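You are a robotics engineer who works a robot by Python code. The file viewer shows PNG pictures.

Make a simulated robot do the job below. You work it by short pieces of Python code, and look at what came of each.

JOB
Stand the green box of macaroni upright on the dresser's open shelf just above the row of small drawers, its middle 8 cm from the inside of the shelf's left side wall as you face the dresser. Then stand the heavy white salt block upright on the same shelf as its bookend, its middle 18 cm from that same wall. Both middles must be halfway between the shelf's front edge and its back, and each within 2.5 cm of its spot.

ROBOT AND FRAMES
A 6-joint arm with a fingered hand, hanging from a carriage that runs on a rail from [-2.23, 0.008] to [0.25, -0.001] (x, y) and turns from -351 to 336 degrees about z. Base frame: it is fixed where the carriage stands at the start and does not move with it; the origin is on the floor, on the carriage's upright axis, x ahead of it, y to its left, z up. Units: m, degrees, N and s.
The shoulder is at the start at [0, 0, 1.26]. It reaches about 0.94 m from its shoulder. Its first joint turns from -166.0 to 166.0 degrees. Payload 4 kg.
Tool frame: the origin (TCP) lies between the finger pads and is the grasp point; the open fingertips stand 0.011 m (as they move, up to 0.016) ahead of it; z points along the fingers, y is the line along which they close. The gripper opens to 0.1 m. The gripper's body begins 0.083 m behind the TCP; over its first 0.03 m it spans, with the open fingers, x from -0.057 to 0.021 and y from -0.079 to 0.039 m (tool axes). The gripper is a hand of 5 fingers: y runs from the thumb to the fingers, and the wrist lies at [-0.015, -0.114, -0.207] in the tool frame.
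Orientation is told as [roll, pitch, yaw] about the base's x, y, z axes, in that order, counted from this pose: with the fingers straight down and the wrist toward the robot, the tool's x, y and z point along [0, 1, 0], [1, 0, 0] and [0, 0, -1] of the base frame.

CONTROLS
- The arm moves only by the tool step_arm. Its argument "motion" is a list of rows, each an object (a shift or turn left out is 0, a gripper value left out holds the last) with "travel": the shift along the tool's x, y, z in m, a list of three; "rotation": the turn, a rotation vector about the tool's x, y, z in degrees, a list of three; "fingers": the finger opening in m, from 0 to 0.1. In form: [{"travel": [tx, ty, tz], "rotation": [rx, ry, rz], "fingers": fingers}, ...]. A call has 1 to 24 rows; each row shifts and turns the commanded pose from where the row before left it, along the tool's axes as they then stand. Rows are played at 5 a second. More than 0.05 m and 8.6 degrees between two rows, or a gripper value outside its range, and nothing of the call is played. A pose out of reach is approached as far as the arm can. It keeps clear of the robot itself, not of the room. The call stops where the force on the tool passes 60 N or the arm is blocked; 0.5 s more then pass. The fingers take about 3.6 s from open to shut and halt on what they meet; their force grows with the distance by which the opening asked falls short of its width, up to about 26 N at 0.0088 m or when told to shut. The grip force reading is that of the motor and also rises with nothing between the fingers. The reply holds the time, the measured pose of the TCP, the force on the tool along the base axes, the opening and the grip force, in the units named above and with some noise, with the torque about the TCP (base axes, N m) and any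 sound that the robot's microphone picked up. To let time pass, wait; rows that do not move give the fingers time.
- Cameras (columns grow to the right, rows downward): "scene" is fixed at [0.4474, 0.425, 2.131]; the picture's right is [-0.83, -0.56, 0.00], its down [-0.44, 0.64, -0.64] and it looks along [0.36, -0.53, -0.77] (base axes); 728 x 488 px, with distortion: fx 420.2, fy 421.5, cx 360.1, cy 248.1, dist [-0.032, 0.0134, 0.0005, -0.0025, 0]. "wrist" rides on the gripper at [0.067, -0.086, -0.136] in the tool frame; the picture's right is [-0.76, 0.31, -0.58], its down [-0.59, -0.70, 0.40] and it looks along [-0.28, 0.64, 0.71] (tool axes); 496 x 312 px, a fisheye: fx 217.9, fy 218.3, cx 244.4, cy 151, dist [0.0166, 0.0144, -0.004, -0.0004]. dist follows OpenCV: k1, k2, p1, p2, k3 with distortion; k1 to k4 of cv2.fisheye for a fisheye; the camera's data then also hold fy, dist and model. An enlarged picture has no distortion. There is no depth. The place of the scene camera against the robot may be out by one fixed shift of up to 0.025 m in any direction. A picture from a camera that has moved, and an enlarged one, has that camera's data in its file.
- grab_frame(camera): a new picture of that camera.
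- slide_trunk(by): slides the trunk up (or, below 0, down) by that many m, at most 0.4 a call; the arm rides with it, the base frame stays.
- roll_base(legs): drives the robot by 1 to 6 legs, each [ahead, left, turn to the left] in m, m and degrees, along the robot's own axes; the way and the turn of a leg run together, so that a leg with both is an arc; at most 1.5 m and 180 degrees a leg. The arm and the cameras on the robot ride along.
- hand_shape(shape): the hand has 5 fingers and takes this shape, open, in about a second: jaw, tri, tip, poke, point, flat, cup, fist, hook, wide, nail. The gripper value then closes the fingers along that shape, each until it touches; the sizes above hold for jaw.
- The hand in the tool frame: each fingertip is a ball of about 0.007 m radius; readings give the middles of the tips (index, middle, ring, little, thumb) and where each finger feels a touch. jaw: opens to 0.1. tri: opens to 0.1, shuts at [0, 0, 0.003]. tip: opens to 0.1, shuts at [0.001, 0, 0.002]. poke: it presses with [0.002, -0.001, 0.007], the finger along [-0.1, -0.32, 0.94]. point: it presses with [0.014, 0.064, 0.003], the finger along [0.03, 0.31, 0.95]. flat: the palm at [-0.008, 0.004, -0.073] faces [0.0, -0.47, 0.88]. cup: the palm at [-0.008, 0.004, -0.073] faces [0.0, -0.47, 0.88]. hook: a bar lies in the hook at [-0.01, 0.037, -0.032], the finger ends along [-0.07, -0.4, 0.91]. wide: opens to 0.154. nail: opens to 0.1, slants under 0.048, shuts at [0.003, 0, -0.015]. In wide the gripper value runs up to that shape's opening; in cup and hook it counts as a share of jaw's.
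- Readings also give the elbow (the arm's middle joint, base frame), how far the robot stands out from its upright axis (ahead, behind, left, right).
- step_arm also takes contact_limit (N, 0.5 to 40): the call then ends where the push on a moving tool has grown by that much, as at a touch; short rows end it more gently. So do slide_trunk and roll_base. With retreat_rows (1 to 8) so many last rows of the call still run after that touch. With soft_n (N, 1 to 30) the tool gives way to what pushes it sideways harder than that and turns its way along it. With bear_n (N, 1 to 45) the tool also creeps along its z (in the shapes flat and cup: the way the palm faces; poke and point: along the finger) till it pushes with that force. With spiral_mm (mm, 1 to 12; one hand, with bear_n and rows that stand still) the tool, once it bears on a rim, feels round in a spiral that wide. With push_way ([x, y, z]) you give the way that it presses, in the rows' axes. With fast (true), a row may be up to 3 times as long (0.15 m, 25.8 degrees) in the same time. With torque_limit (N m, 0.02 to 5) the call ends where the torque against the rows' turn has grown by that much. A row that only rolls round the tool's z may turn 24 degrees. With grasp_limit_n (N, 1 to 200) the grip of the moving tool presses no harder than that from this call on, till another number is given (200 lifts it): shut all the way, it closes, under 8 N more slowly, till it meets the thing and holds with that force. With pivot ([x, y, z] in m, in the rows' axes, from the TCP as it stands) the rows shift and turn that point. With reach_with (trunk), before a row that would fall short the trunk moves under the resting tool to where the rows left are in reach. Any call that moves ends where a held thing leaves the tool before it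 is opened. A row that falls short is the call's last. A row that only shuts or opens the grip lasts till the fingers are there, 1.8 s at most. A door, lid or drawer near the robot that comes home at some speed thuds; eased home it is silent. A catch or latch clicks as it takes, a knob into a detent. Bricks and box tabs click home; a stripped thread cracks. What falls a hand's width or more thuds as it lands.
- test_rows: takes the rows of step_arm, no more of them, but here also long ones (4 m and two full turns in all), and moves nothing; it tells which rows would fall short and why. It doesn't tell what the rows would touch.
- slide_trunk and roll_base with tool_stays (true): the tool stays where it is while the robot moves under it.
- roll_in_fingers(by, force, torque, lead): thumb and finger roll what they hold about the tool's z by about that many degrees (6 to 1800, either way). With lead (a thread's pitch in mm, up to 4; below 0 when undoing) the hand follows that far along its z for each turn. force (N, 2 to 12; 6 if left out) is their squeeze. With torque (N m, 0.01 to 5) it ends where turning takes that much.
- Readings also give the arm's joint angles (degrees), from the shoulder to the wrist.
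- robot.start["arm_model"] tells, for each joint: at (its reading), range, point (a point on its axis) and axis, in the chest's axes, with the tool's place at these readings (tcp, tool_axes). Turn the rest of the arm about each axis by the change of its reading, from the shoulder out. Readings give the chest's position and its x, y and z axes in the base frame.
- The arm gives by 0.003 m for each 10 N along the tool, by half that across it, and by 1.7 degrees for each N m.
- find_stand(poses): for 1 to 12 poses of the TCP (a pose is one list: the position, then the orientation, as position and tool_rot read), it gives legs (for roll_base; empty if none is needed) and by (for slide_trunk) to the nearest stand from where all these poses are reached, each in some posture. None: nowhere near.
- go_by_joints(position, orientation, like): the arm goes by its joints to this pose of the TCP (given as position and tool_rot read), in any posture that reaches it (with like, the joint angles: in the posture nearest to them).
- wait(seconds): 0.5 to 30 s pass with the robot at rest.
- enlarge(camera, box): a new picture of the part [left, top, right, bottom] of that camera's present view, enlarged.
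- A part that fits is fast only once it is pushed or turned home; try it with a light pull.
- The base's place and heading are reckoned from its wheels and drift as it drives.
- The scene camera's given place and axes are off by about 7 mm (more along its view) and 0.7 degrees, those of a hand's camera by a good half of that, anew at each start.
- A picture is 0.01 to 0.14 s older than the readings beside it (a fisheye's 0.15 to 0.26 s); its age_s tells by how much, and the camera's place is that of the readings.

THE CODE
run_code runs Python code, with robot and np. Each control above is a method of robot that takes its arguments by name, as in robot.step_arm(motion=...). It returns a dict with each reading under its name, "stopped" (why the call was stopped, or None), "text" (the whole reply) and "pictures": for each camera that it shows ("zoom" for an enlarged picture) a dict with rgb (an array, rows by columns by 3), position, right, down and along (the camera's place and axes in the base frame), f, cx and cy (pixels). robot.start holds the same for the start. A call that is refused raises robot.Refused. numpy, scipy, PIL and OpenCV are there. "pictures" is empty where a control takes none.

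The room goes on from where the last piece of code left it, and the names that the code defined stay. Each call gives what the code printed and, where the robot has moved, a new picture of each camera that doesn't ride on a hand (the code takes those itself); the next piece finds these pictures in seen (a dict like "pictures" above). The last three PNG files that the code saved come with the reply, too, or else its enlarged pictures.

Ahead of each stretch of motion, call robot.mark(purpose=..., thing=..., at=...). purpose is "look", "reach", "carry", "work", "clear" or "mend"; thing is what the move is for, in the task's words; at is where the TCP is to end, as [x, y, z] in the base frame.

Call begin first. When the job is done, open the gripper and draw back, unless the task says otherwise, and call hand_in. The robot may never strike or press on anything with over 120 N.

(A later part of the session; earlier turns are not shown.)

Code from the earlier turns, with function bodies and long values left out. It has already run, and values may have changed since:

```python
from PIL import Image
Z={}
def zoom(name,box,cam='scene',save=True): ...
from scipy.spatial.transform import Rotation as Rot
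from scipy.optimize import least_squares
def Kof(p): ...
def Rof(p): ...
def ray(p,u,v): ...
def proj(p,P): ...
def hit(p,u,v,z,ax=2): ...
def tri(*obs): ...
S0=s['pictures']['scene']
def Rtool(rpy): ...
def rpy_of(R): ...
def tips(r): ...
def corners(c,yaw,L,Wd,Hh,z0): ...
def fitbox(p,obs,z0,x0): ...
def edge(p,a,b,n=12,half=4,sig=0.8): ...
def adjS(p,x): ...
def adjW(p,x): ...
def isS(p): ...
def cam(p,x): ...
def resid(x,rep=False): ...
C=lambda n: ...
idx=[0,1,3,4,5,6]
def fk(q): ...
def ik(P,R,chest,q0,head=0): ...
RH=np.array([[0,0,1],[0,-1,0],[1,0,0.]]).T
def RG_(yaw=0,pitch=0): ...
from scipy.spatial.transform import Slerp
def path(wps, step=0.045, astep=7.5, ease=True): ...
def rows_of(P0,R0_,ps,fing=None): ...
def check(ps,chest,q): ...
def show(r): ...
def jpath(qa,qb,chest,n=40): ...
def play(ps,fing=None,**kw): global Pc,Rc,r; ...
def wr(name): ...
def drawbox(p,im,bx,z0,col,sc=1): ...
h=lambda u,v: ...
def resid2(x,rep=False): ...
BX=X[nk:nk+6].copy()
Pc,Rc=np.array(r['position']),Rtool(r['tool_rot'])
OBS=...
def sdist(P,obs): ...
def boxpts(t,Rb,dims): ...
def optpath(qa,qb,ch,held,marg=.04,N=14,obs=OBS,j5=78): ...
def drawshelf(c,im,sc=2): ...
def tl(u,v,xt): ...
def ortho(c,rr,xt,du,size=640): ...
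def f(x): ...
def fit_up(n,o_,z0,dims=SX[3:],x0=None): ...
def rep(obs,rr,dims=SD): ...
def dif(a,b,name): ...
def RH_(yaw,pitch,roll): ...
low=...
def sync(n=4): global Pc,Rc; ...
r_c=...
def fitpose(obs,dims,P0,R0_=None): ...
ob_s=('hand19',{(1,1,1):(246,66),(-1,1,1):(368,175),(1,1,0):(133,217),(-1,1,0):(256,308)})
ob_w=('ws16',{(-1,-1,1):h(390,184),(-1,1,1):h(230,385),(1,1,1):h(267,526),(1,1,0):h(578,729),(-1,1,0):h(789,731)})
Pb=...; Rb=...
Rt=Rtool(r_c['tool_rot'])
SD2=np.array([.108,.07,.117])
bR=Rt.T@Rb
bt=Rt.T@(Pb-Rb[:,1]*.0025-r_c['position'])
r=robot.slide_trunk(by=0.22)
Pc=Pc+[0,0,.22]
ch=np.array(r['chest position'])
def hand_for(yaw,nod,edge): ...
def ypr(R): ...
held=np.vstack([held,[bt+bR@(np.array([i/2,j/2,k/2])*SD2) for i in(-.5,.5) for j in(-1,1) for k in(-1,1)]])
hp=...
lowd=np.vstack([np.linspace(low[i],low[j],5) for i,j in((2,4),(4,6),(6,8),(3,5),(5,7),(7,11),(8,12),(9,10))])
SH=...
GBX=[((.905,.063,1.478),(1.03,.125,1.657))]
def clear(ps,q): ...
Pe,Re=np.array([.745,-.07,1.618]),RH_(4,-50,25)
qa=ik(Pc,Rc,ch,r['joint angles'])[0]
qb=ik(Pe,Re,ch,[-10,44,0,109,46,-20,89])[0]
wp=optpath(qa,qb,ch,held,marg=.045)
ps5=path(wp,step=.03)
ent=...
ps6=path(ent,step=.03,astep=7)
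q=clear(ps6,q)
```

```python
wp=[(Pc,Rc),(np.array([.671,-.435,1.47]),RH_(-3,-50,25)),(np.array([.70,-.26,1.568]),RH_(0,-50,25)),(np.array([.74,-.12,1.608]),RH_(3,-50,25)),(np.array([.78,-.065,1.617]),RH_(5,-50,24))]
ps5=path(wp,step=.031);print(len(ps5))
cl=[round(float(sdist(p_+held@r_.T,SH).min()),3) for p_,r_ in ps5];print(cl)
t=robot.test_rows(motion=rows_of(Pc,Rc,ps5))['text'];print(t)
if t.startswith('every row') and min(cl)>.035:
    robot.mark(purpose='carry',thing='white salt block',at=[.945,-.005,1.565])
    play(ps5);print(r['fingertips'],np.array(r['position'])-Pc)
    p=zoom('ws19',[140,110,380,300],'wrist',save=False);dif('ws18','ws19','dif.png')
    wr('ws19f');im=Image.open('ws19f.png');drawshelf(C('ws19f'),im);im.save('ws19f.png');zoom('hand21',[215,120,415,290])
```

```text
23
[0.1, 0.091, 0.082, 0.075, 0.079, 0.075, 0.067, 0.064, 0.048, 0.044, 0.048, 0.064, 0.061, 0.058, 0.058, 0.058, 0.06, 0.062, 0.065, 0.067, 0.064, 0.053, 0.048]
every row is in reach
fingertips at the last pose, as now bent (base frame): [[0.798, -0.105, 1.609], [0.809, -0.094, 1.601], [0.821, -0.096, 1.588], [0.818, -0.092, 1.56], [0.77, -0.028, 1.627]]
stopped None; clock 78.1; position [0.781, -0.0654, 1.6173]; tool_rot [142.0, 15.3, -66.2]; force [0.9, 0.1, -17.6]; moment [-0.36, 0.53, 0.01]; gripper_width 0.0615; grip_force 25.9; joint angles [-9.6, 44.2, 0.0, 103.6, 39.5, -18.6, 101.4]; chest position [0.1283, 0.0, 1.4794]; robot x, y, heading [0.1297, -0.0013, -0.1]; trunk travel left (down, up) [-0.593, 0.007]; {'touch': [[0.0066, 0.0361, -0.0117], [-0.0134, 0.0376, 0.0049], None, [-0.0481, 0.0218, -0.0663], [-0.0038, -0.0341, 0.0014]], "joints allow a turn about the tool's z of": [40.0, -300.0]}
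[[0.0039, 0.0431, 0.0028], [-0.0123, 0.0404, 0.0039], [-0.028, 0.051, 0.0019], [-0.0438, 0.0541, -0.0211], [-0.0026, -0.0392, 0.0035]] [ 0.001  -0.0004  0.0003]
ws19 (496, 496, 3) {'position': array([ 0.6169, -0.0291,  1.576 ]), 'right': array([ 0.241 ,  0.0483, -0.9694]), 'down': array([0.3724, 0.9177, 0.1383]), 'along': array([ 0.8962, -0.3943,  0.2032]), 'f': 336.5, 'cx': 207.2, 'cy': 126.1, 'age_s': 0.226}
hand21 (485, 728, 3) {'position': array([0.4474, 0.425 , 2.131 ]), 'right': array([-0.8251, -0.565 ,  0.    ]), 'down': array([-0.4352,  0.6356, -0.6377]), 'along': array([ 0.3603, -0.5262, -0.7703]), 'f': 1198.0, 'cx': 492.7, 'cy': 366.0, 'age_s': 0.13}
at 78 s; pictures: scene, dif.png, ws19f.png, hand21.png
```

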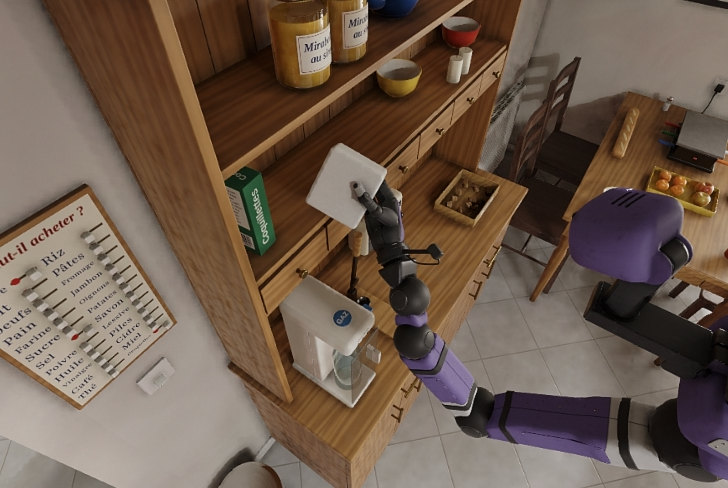

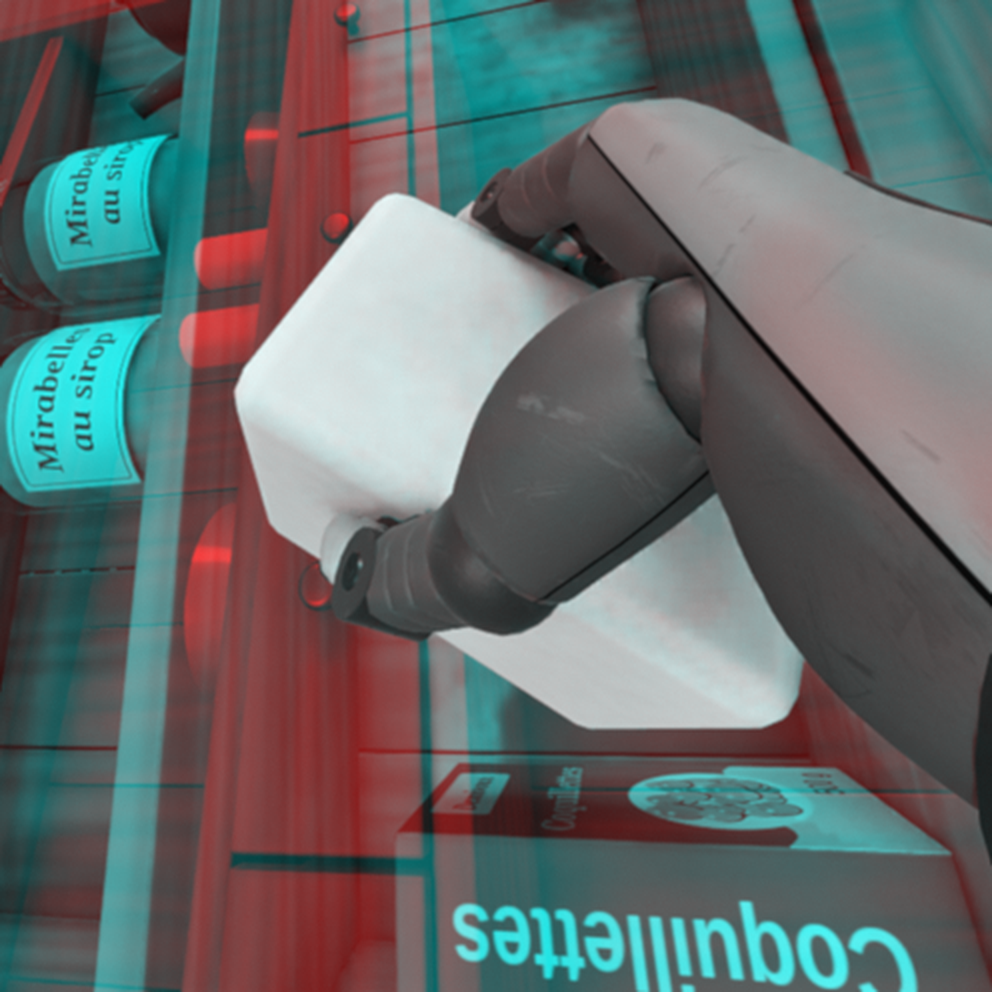

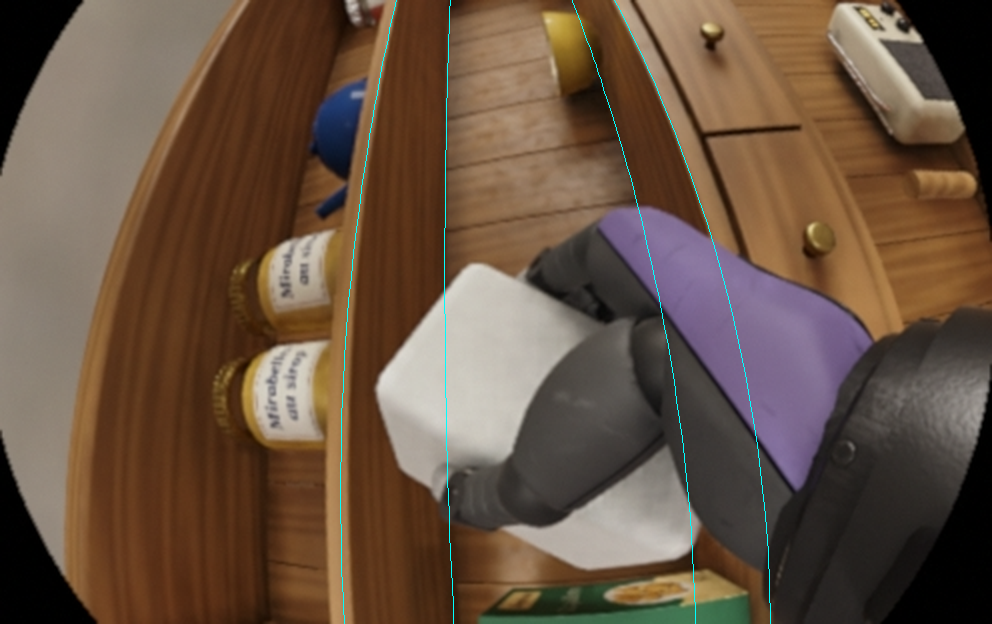

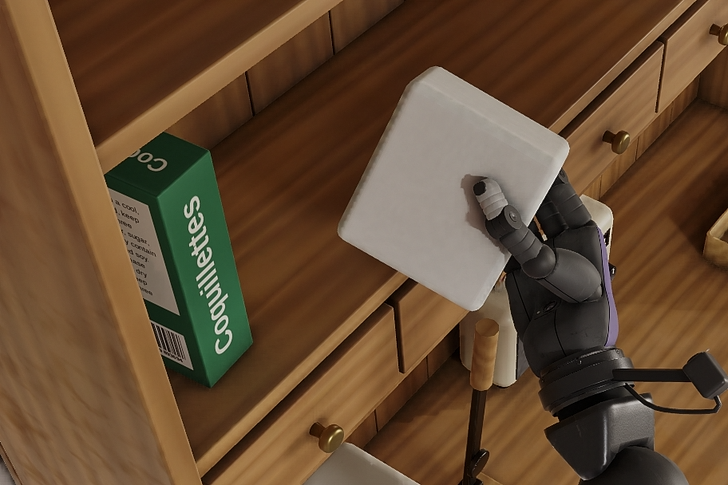

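```python
cFR=bt+bR@(np.array([1,-1,-1])*SD2/2)
Rl=RH_(10,-16,-3);Pl=np.array([1.032,-.043,1.479+.001])-Rl@cFR;print(Pl,Rot.from_matrix(Rl@bR).as_euler('ZYX',degrees=True))
ent=[(Pc,Rc),(np.array([.85,-.047,1.614]),RH_(7,-47,18)),(np.array([.91,-.029,1.607]),RH_(9,-35,8)),(np.array([.95,-.019,1.598]),RH_(10,-23,1)),(Pl,Rl)]
ps6=path(ent,step=.028,astep=6.5);q=clear(ps6,r['joint angles'])
print(robot.test_rows(motion=rows_of(Pc,Rc,ps6))['text'])
```

```text
[ 0.9702 -0.0155  1.5898] [ 4.0358 12.6503  6.66  ]
[ 0.791 -0.062  1.617] [  5.3 -49.6  23.1] [-10.  45. 101.  39. -17. 102.] 0.0 blk 0.045 hand 0.077 arm 0.107 green 0.049 comx 0.826
[ 0.811 -0.057  1.616] [  6.  -48.7  21.3] [-10.  47.  96.  39. -14. 102.] 0.0 blk 0.045 hand 0.065 arm 0.099 green 0.036 comx 0.846
[ 0.838 -0.05   1.615] [  6.7 -47.5  19. ] [-10.  50.  89.  38. -11. 103.] 0.0 blk 0.037 hand 0.048 arm 0.090 green 0.031 comx 0.873
[ 0.865 -0.043  1.613] [  7.8 -44.2  15.4] [-10.  53.  83.  38.  -9. 100.] 0.0 blk 0.030 hand 0.035 arm 0.086 green 0.027 comx 0.899
[ 0.891 -0.035  1.61 ] [  8.7 -39.1  11.2] [-10.  56.  77.  38.  -9.  96.] 0.0 blk 0.028 hand 0.027 arm 0.074 green 0.026 comx 0.923
[ 0.915 -0.028  1.606] [  9.2 -33.8   7.2] [-10.  59.  71.  38.  -9.  91.] 0.0 blk 0.026 hand 0.022 arm 0.062 green 0.026 comx 0.945
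[ 0.934 -0.023  1.602] [  9.8 -28.1   3.9] [-10.  61.  67.  38. -10.  87.] 0.0 blk 0.024 hand 0.020 arm 0.057 green 0.027 comx 0.962
[ 0.952 -0.019  1.597] [ 10.  -22.5   0.7] [-10.  64.  63.  38. -12.  82.] 0.0 blk 0.013 hand 0.019 arm 0.053 green 0.026 comx 0.976
[ 0.964 -0.016  1.593] [ 10.1 -18.2  -1.7] [-10.  66.  60.  38. -13.  78.] 0.0 blk 0.004 hand 0.015 arm 0.051 green 0.023 comx 0.986
[ 0.97  -0.016  1.59 ] [ 10. -16.  -3.] [-10.  67.  58.  38. -13.  76.] 0.0 blk 0.000 hand 0.013 arm 0.049 green 0.022 comx 0.991
every row is in reach
fingertips at the last pose, as now bent (base frame): [[0.981, -0.058, 1.595], [0.986, -0.055, 1.579], [0.99, -0.065, 1.564], [0.973, -0.072, 1.543], [0.969, 0.024, 1.584]]
at 78 s; pictures: scene
```

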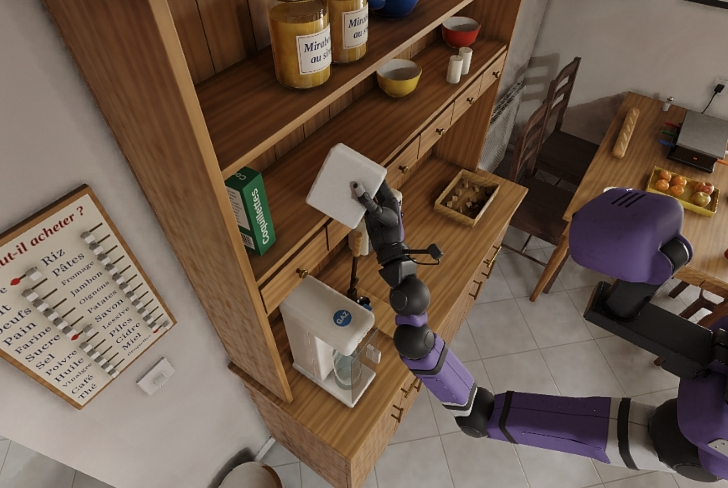

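```python
ent=[(Pc,Rc),(np.array([.85,-.046,1.614]),RH_(7,-47,18)),(np.array([.91,-.027,1.608]),RH_(9,-35,8)),(np.array([.95,-.016,1.601]),RH_(10,-23,1)),(Pl+[0,.003,.003],Rl)]
ps6=path(ent,step=.028,astep=6.5)
robot.mark(purpose='carry',thing='white salt block',at=[.947,-.004,1.565])
play(ps6);print(r['fingertips'],np.array(r['position'])-Pc)
p=zoom('ws20',[140,110,380,300],'wrist',save=False);im=Image.fromarray(p['rgb']).resize((992,992),Image.LANCZOS);im.save('ws20.png')
zoom('hand22',[225,135,345,265]);
```

```text
stopped None; clock 80.4; position [0.9708, -0.0118, 1.5904]; tool_rot [106.2, -2.4, -80.9]; force [-0.9, -0.2, -16.0]; moment [-0.07, 0.24, 0.02]; gripper_width 0.0615; grip_force 26.0; joint angles [-10.6, 67.3, 0.0, 56.8, 38.7, -12.4, 76.8]; chest position [0.1281, 0.0, 1.4794]; robot x, y, heading [0.1296, -0.0013, -0.1]; trunk travel left (down, up) [-0.593, 0.007]; {'touch': [[0.0057, 0.0361, -0.012], [-0.0126, 0.0361, 0.0049], None, [-0.0479, 0.021, -0.0668], [-0.004, -0.0346, 0.0026]], "joints allow a turn about the tool's z of": [70.0, -100.0]}
[[0.0036, 0.0426, 0.003], [-0.0123, 0.0404, 0.0039], [-0.028, 0.051, 0.0019], [-0.0438, 0.0541, -0.0211], [-0.004, -0.0386, 0.0039]] [ 0.0006  0.0007 -0.0024]
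ws20 (496, 496, 3) {'position': array([0.8107, 0.0509, 1.6129]), 'right': array([-0.2823, -0.3939, -0.8747]), 'down': array([ 0.4328,  0.7614, -0.4826]), 'along': array([ 0.8561, -0.5148, -0.0445]), 'f': 336.5, 'cx': 207.2, 'cy': 126.1, 'age_s': 0.245}
hand22 (485, 728, 3) {'position': array([0.4474, 0.425 , 2.131 ]), 'right': array([-0.8251, -0.565 ,  0.    ]), 'down': array([-0.4352,  0.6356, -0.6377]), 'along': array([ 0.3603, -0.5262, -0.7703]), 'f': 1566.9, 'cx': 644.5, 'cy': 422.3, 'age_s': 0.116}
at 80 s; pictures: scene, ws20.png, hand22.png
```

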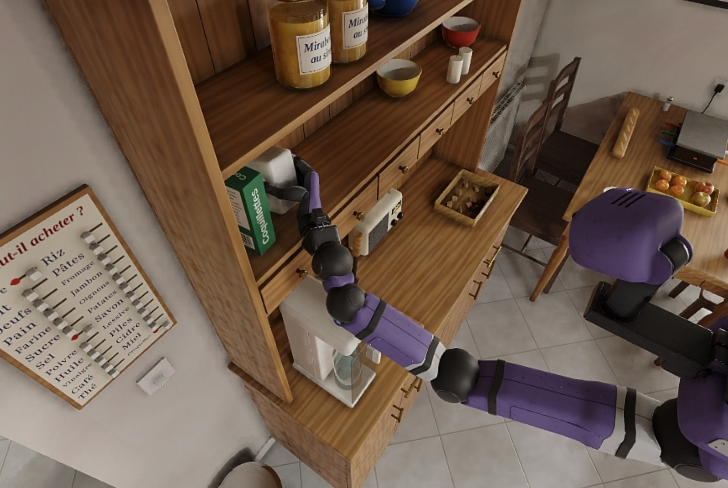

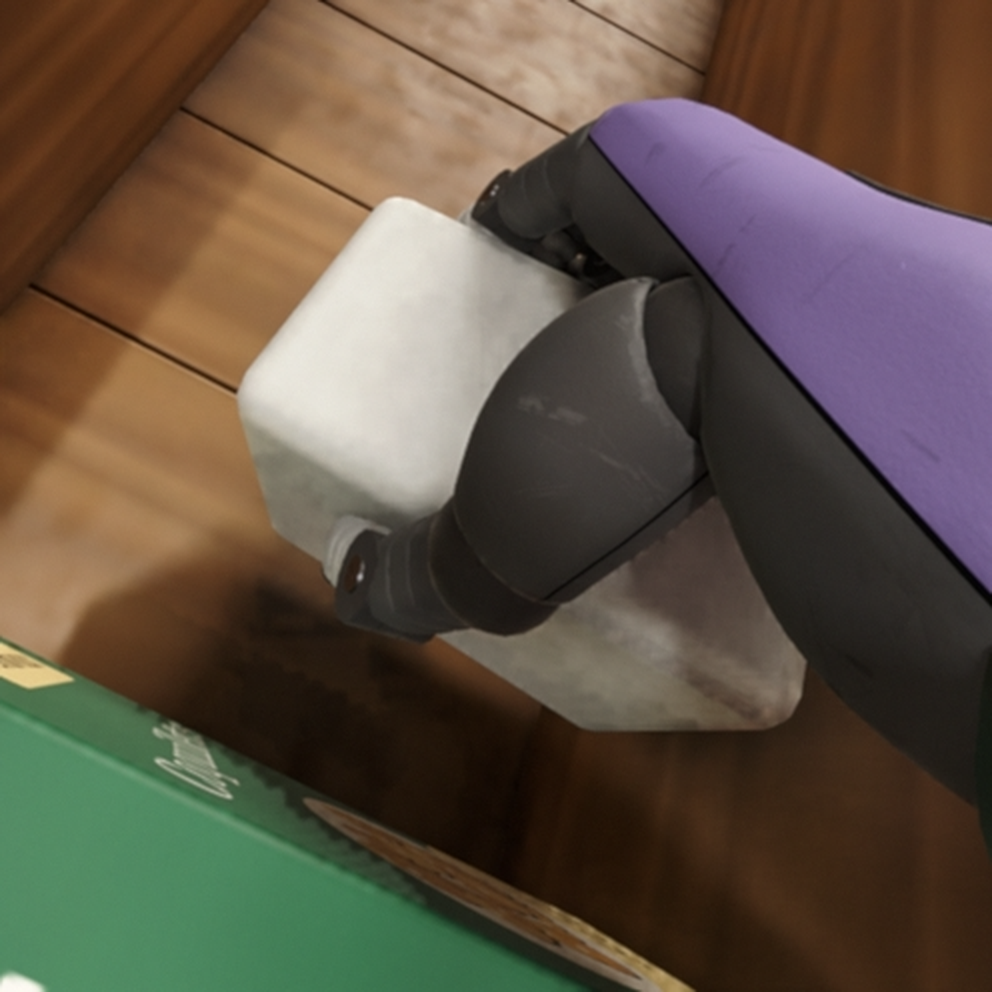

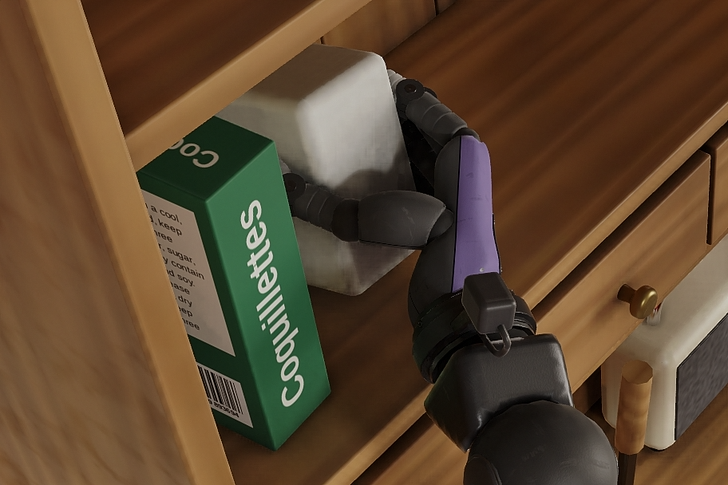

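```python
ob_w=('ws20',{(-1,-1,1):h(392,188),(-1,1,1):h(233,389),(1,1,1):h(273,529),(1,1,0):h(581,731),(-1,1,0):h(792,733)})
Pb,Rb=rep([ob_w],r);Pb=Pb-Rb[:,1]*.0025
cw=Pb+Rb@(np.array([1,-1,-1])*SD2/2);yb=Rot.from_matrix(Rb).as_euler('ZYX',degrees=True)[0];print('corner',cw,yb)
dR=Rot.from_matrix(Rot.from_euler('z',yb,degrees=True).as_matrix()@Rb.T).as_rotvec()
print('final middle',cw+Rot.from_rotvec(dR).apply(Pb-cw))
Pm=np.array(r['position']);sl=Slerp([0,1],Rot.from_matrix([Rc,RH_(9,-3,-7)]))
ps7=[]
for t,tr in((.1,.15),(.35,.45),(.65,.75),(.9,.95),(1,1)):
    ps7.append((Pc+(cw+Rot.from_rotvec(dR*t).apply(Pm-cw)-Pm)-[0,0,.006*min(1,t*1.5)],sl(tr).as_matrix()))
held0=held;held=np.zeros((1,3));clear(ps7,r['joint angles'])
robot.mark(purpose='carry',thing='white salt block',at=ps7[-1][0].tolist())
if min(sdist(p_+np.vstack([hp,lowd])@r_.T,SH).min() for p_,r_ in ps7)>.006:
    play(ps7);print(r['fingertips'],np.array(r['position'])-Pc)
    p=zoom('ws21',[140,110,380,300],'wrist',save=False);im=Image.fromarray((255*(p['rgb']/255.)**.7).astype('uint8')).resize((992,992),Image.LANCZOS);im.save('ws21.png')
    zoom('hand23',[225,135,345,265]);
```

```text
[ 0.992  -0.0082  1.5536] [ 7.1 12.8  4. ] 1.7 low z [1.505  1.5128 1.481  1.4888] in tool [-0.0413 -0.0017  0.0104] thumb on block [-0.0267  0.0397  0.0225]
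corner [ 1.0328 -0.0354  1.4805] 4.041624423212999
final middle [ 0.9764 -0.0043  1.539 ]
[ 0.968 -0.011  1.59 ] [  9.9 -14.   -3.6] [-11.  67.  59.  39. -15.  73.] 0.0 blk 0.110 hand 0.019 arm 0.055 green 0.018 comx 0.987
[ 0.961 -0.009  1.583] [  9.7 -10.1  -4.8] [-11.  66.  63.  41. -19.  68.] 0.0 blk 0.103 hand 0.024 arm 0.066 green 0.016 comx 0.979
[ 0.954 -0.006  1.574] [ 9.3 -6.2 -6. ] [-12.  65.  66.  43. -22.  62.] 0.0 blk 0.094 hand 0.024 arm 0.076 green 0.013 comx 0.969
[ 0.949 -0.004  1.569] [ 9.1 -3.6 -6.8] [-12.  64.  68.  45. -25.  58.] 0.0 blk 0.089 hand 0.023 arm 0.082 green 0.011 comx 0.962
[ 0.946 -0.003  1.566] [ 9. -3. -7.] [-12.  64.  69.  45. -25.  57.] 0.0 blk 0.086 hand 0.022 arm 0.084 green 0.010 comx 0.959
stopped None; clock 82.0; position [0.9474, -0.0034, 1.5715]; tool_rot [94.7, -6.4, -81.5]; force [-1.8, -0.3, -4.6]; moment [0.13, -0.34, 0.01]; gripper_width 0.061; grip_force 25.8; joint angles [-12.5, 63.8, 0.0, 68.4, 44.8, -24.1, 59.2]; chest position [0.1288, -0.0001, 1.4795]; robot x, y, heading [0.1296, -0.0013, -0.1]; trunk travel left (down, up) [-0.593, 0.007]; {'touch': [[0.0079, 0.0328, -0.0356], [-0.0101, 0.0349, 0.0044], None, None, [-0.0015, -0.0344, 0.0026]], "joints allow a turn about the tool's z of": [80.0, -270.0]}
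[[0.0038, 0.0423, 0.0028], [-0.0102, 0.0403, 0.0042], [-0.028, 0.051, 0.0019], [-0.0444, 0.051, -0.0201], [-0.0025, -0.0391, 0.0034]] [ 0.0009 -0.0006  0.005 ]
ws21 (496, 496, 3) {'position': array([0.7941, 0.0652, 1.6153]), 'right': array([-0.4516, -0.464 , -0.762 ]), 'down': array([ 0.3469,  0.6956, -0.6291]), 'along': array([ 0.822 , -0.5485, -0.1532]), 'f': 336.5, 'cx': 207.2, 'cy': 126.1, 'age_s': 0.23}
hand23 (485, 728, 3) {'position': array([0.4474, 0.425 , 2.131 ]), 'right': array([-0.8251, -0.565 ,  0.    ]), 'down': array([-0.4352,  0.6356, -0.6377]), 'along': array([ 0.3603, -0.5262, -0.7703]), 'f': 1566.9, 'cx': 644.5, 'cy': 422.3, 'age_s': 0.101}
at 82 s; pictures: scene, ws21.png, hand23.png
```

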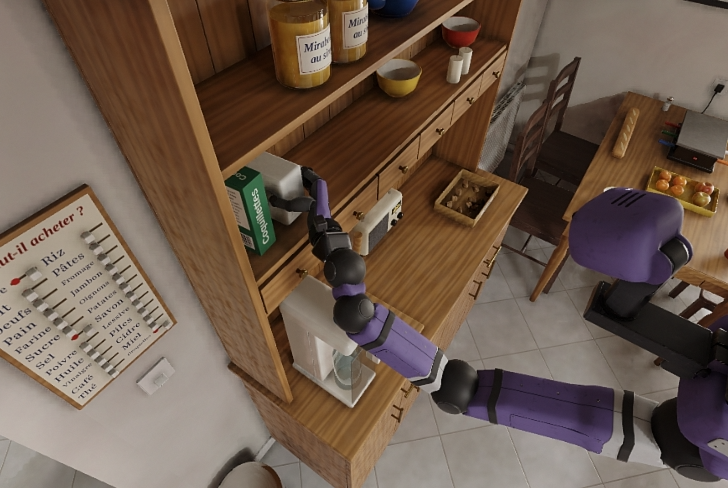

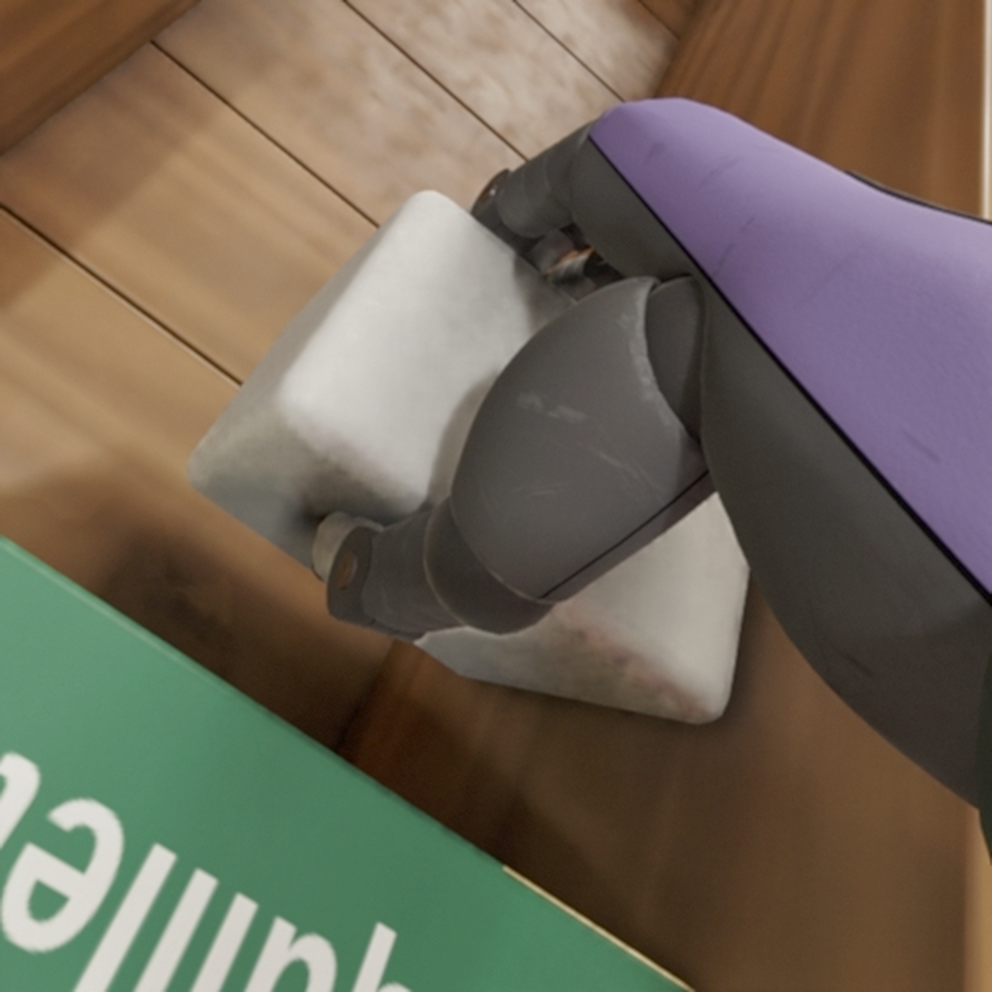

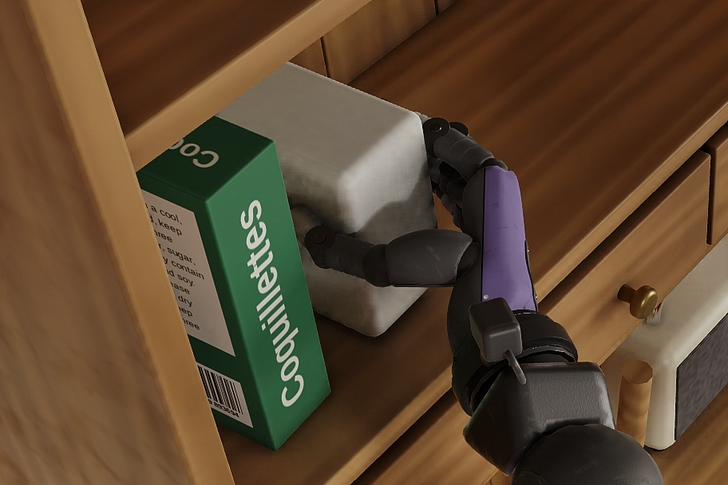

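```python
ob_w=('ws21',{(-1,-1,1):h(425,181),(1,1,1):h(180,479),(1,1,0):h(458,676),(-1,1,0):h(721,730)})
ob_s=('hand23',{(-1,-1,1):(422,114),(-1,1,1):(343,181),(-1,1,0):(375,341)})
for obs in([ob_w],[ob_w,ob_s]): Pb,Rb=rep(obs,r)
print('middle',Pb-Rb[:,1]*.0025)
Rt=Rtool(r['tool_rot'])
for ty in(-.039,-.049,-.053): print(ty,r['position']+Rt@[0,ty-.010,.004],r['position']+Rt@[0,ty-.013,-.018])
print('box right-front',hit(C('ws21'),*h(505,867),.912,0),hit(C('ws21'),*h(0,537),.912,0))
```

```text
[ 0.9719 -0.0044  1.5391] [0.3 2.4 2.9] 0.9 low z [1.4826 1.4829 1.4782 1.4785] in tool [-0.0346  0.001   0.0213] thumb on block [-0.0256  0.0411  0.0246]
[ 0.9716 -0.0044  1.5392] [0.4 2.3 3.1] 1.6 low z [1.4827 1.4831 1.4783 1.4788] in tool [-0.0344  0.001   0.021 ] thumb on block [-0.0251  0.0413  0.0245]
middle [ 0.9717 -0.0069  1.5392]
-0.039 [0.9441 0.0454 1.5664] [0.922  0.0449 1.5642]
-0.049 [0.9427 0.0552 1.5652] [0.9206 0.0547 1.5631]
-0.053 [0.9421 0.0591 1.5648] [0.92   0.0587 1.5627]
box right-front [0.912  0.0658 1.5245] [0.912  0.0664 1.6207]
at 82 s; pictures: none, as the robot has not moved
```

```python
P0=Pc+[-.004,0,-.0045]
ret=path([(P0,Rc),(P0+[-.06,-.0045,0],Rc),(P0+[-.16,-.015,-.004],RH_(11,-7,0))],step=.03)
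check(ret,ch,r['joint angles'])
t=robot.test_rows(motion=rows_of(Pc,Rc,[(P0,Rc)]+ret))['text'];print(t)
robot.mark(purpose='clear',thing='white salt block',at=ret[-1][0].tolist())
play([(P0,Rc),(P0,Rc),(P0,Rc)],[0,0,.084]);print(r['fingertips'])
if t.startswith('every row') and r['gripper_width']>.075 and np.linalg.norm(r['force'])<5:
    play(ret)
wr('wend');zoom('end',[215,135,345,285]);
```

```text
[ 0.932 -0.003  1.562] [-13.  61.  73.  47. -27.  55.] 0.0 elb [0.46 0.08 1.34] w [0.71 0.07 1.52]
[ 0.913 -0.005  1.562] [-13.  59.  79.  48. -29.  52.] 0.0 elb [0.46 0.08 1.32] w [0.69 0.07 1.52]
[ 0.888 -0.007  1.562] [-14.  57.  86.  51. -31.  48.] 0.0 elb [0.45 0.08 1.31] w [0.67 0.07 1.52]
[ 0.862 -0.009  1.562] [-15.  54.  93.  54. -34.  45.] 0.0 elb [0.44 0.08 1.29] w [0.64 0.07 1.52]
[ 0.837 -0.012  1.561] [-15.  52. 100.  57. -37.  42.] 0.0 elb [0.43 0.08 1.28] w [0.62 0.06 1.52]
[ 0.812 -0.014  1.56 ] [-16.  50. 106.  60. -39.  39.] 0.0 elb [0.43 0.08 1.27] w [0.59 0.06 1.52]
[ 0.793 -0.017  1.559] [-16.  49. 110.  63. -40.  37.] 0.0 elb [0.42 0.09 1.26] w [0.57 0.06 1.52]
[ 0.782 -0.018  1.558] [-17.  48. 113.  64. -41.  36.] 0.0 elb [0.42 0.09 1.26] w [0.56 0.06 1.52]
every row is in reach
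fingertips at the last pose, as now bent (base frame): [[0.794, -0.058, 1.561], [0.797, -0.055, 1.547], [0.799, -0.066, 1.529], [0.779, -0.07, 1.511], [0.78, 0.022, 1.555]]
stopped None; clock 83.6; position [0.9432, -0.004, 1.5626]; tool_rot [92.8, -6.8, -81.3]; force [-0.4, -3.1, 0.9]; moment [0.03, 0.04, 0.03]; gripper_width 0.0881; grip_force 0.0; joint angles [-12.6, 63.0, 0.0, 70.0, 45.7, -25.8, 56.8]; chest position [0.1299, -0.0009, 1.48]; robot x, y, heading [0.1296, -0.0013, -0.1]; trunk travel left (down, up) [-0.593, 0.007]; {'mean force': [1.55, -2.64, 0.95], 'touch': [[0.0098, 0.0328, -0.0344], None, None, None, None], "joints allow a turn about the tool's z of": [80.0, -270.0]}
[[0.0069, 0.0517, 0.0007], [-0.0101, 0.0488, 0.0041], [-0.0277, 0.0573, 0.001], [-0.0437, 0.0528, -0.0213], [0.0003, -0.0502, 0.0022]]
stopped None; clock 85.7; position [0.7853, -0.0175, 1.5581]; tool_rot [96.8, -0.1, -79.1]; force [-0.6, -0.2, -0.4]; moment [0.0, -0.05, 0.03]; gripper_width 0.0854; grip_force 0.0; joint angles [-16.8, 48.6, 0.0, 112.4, 64.3, -41.2, 35.3]; chest position [0.1299, -0.0009, 1.48]; robot x, y, heading [0.1297, -0.0013, -0.1]; trunk travel left (down, up) [-0.593, 0.007]; {"joints allow a turn about the tool's z of": [10.0, -190.0]}
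end (485, 728, 3) {'position': array([0.4474, 0.425 , 2.131 ]), 'right': array([-0.8251, -0.565 ,  0.    ]), 'down': array([-0.4352,  0.6356, -0.6377]), 'along': array([ 0.3603, -0.5262, -0.7703]), 'f': 1358.9, 'cx': 623.6, 'cy': 366.2, 'age_s': 0.106}
at 86 s; pictures: scene, wend.png, end.png
```

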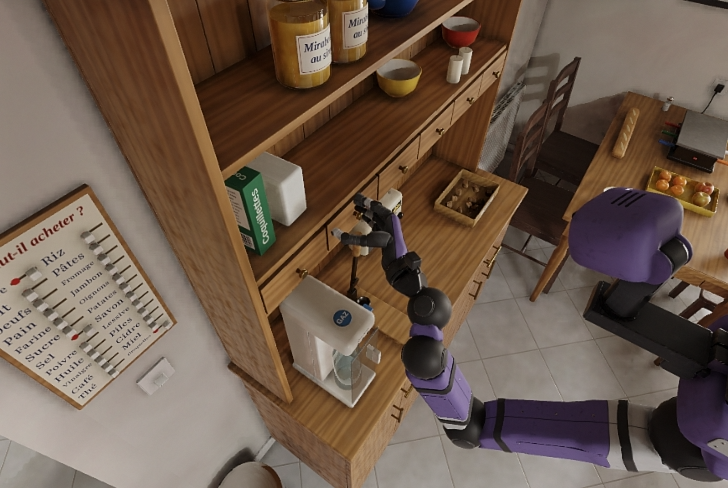

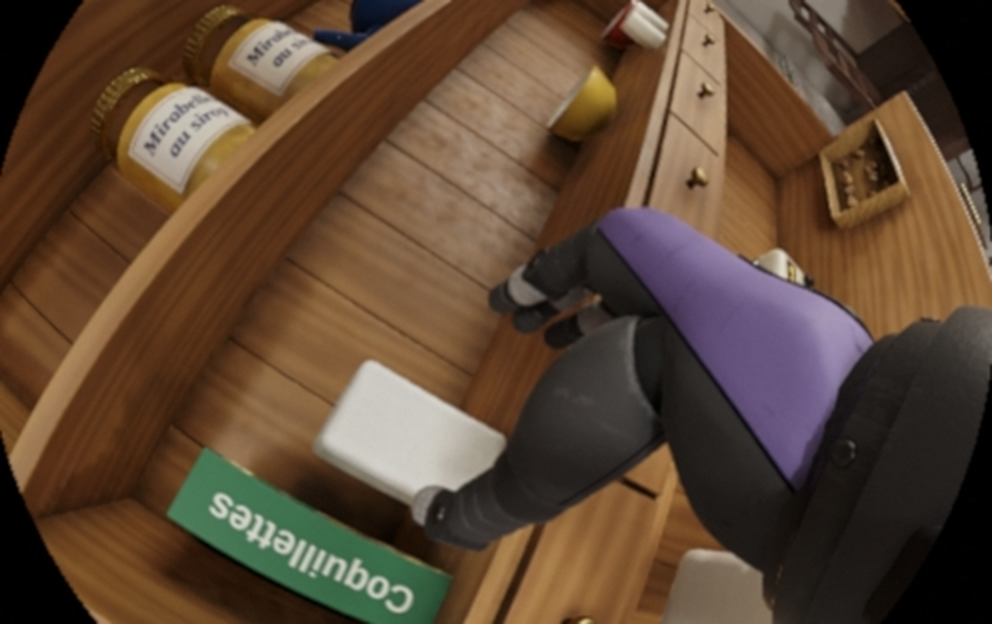

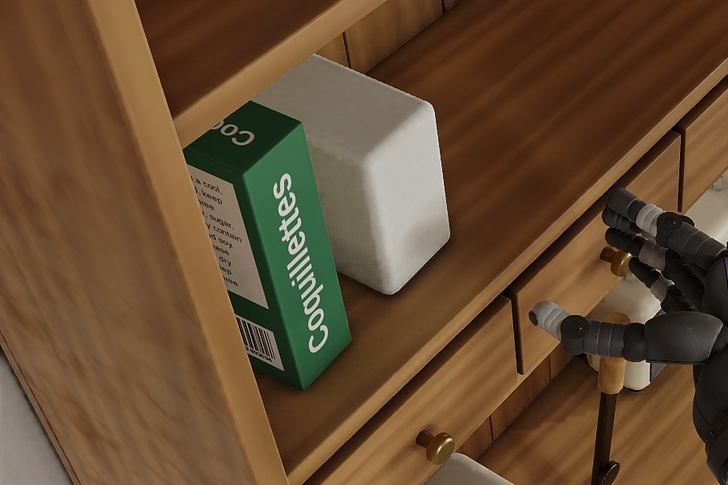

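```python
zs=1.480
xs_,e=fit_up('end',{(-1,-1,1):(433,104),(-1,1,1):(365,162),(-1,1,0):(390,299),(-1,-1,0):(452,236)},zs,SD2,[.97,-.008,3]);print(xs_,e)
xb_,e=fit_up('end',{(-1,-1,1):(302,122),(-1,1,1):(242,173),(-1,1,0):(303,391),(-1,-1,0):(352,341)},zs,BX[3:],[.965,.092,4]);print(xb_,e)
mid=(hit(C('sl'),291,181,zs)[0]-.002+hit(C('up'),399,472,zs)[0])/2
for n,x_ in(('box',xb_),('salt',xs_)): print(n,'from wall %.3f'%(.169-x_[1]),'depth off %.3f'%(x_[0]-mid))
Z['Send']=robot.grab_frame(camera='scene')['pictures']['scene']
A=S0['rgb'].astype(float).mean(2);B=Z['Send']['rgb'].astype(float).mean(2)
Image.fromarray(np.dstack([A,B,B]).astype('uint8')).resize((1456,976),Image.LANCZOS).save('difend.png')
```

```text
[ 0.967  -0.0097  3.3063] [ 1.5 -3.1 -0.9  3.3 -0.6  0.   0.  -0.6]
[0.9651 0.0905 3.6372] [ 0.6  1.3  0.   2.5 -0.5 -1.7 -0.2 -2.3]
box from wall 0.078 depth off -0.009
salt from wall 0.179 depth off -0.007
at 86 s; pictures: difend.png
```

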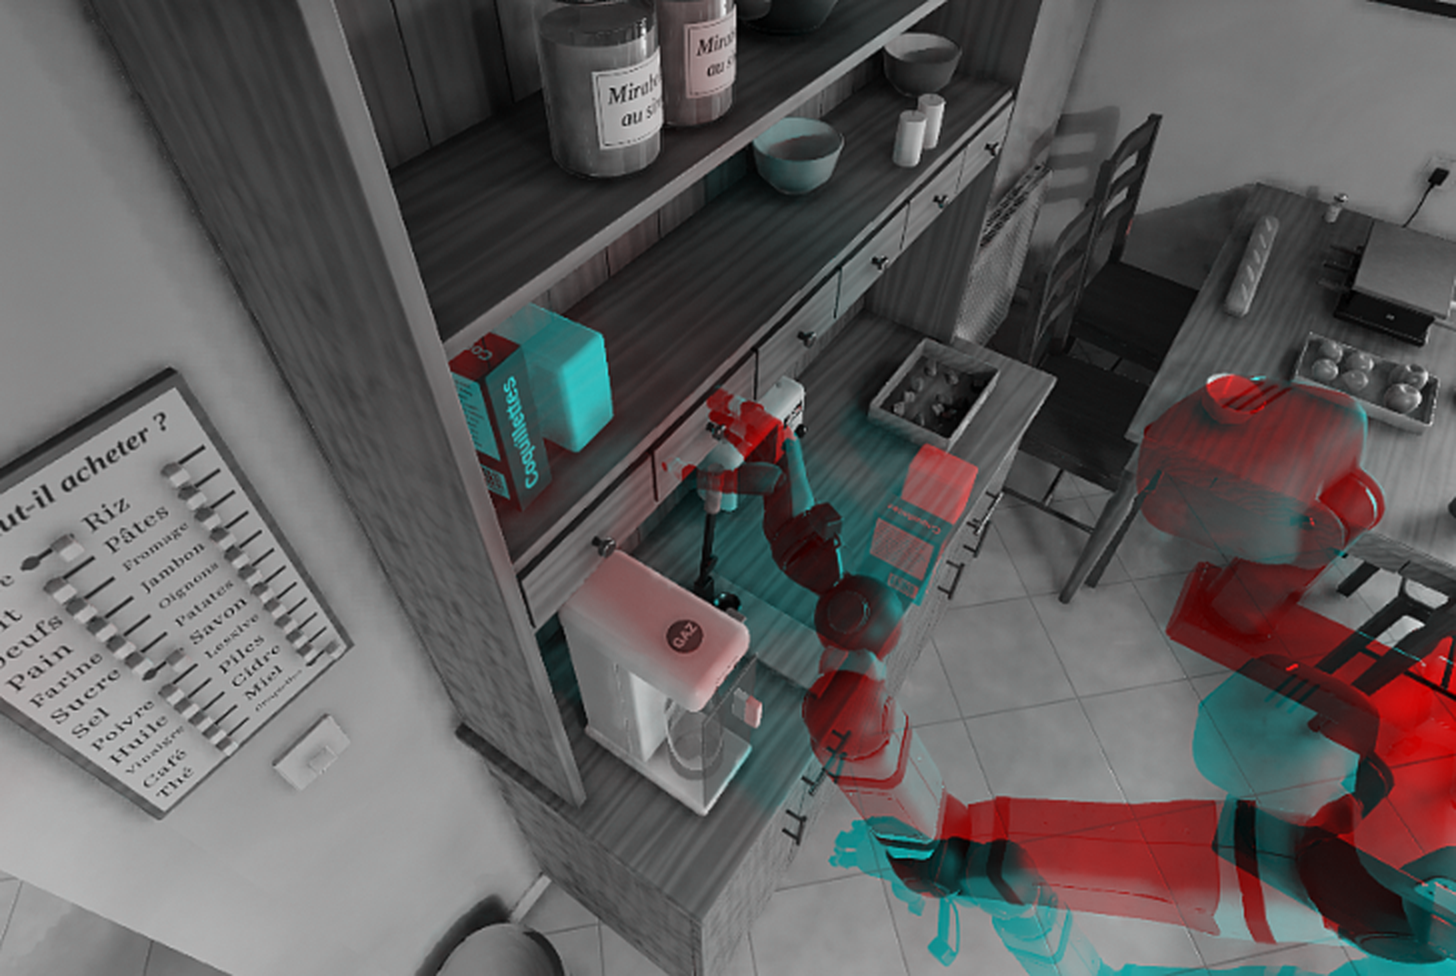

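Request:
hand_in()

```text
Handed in.
```

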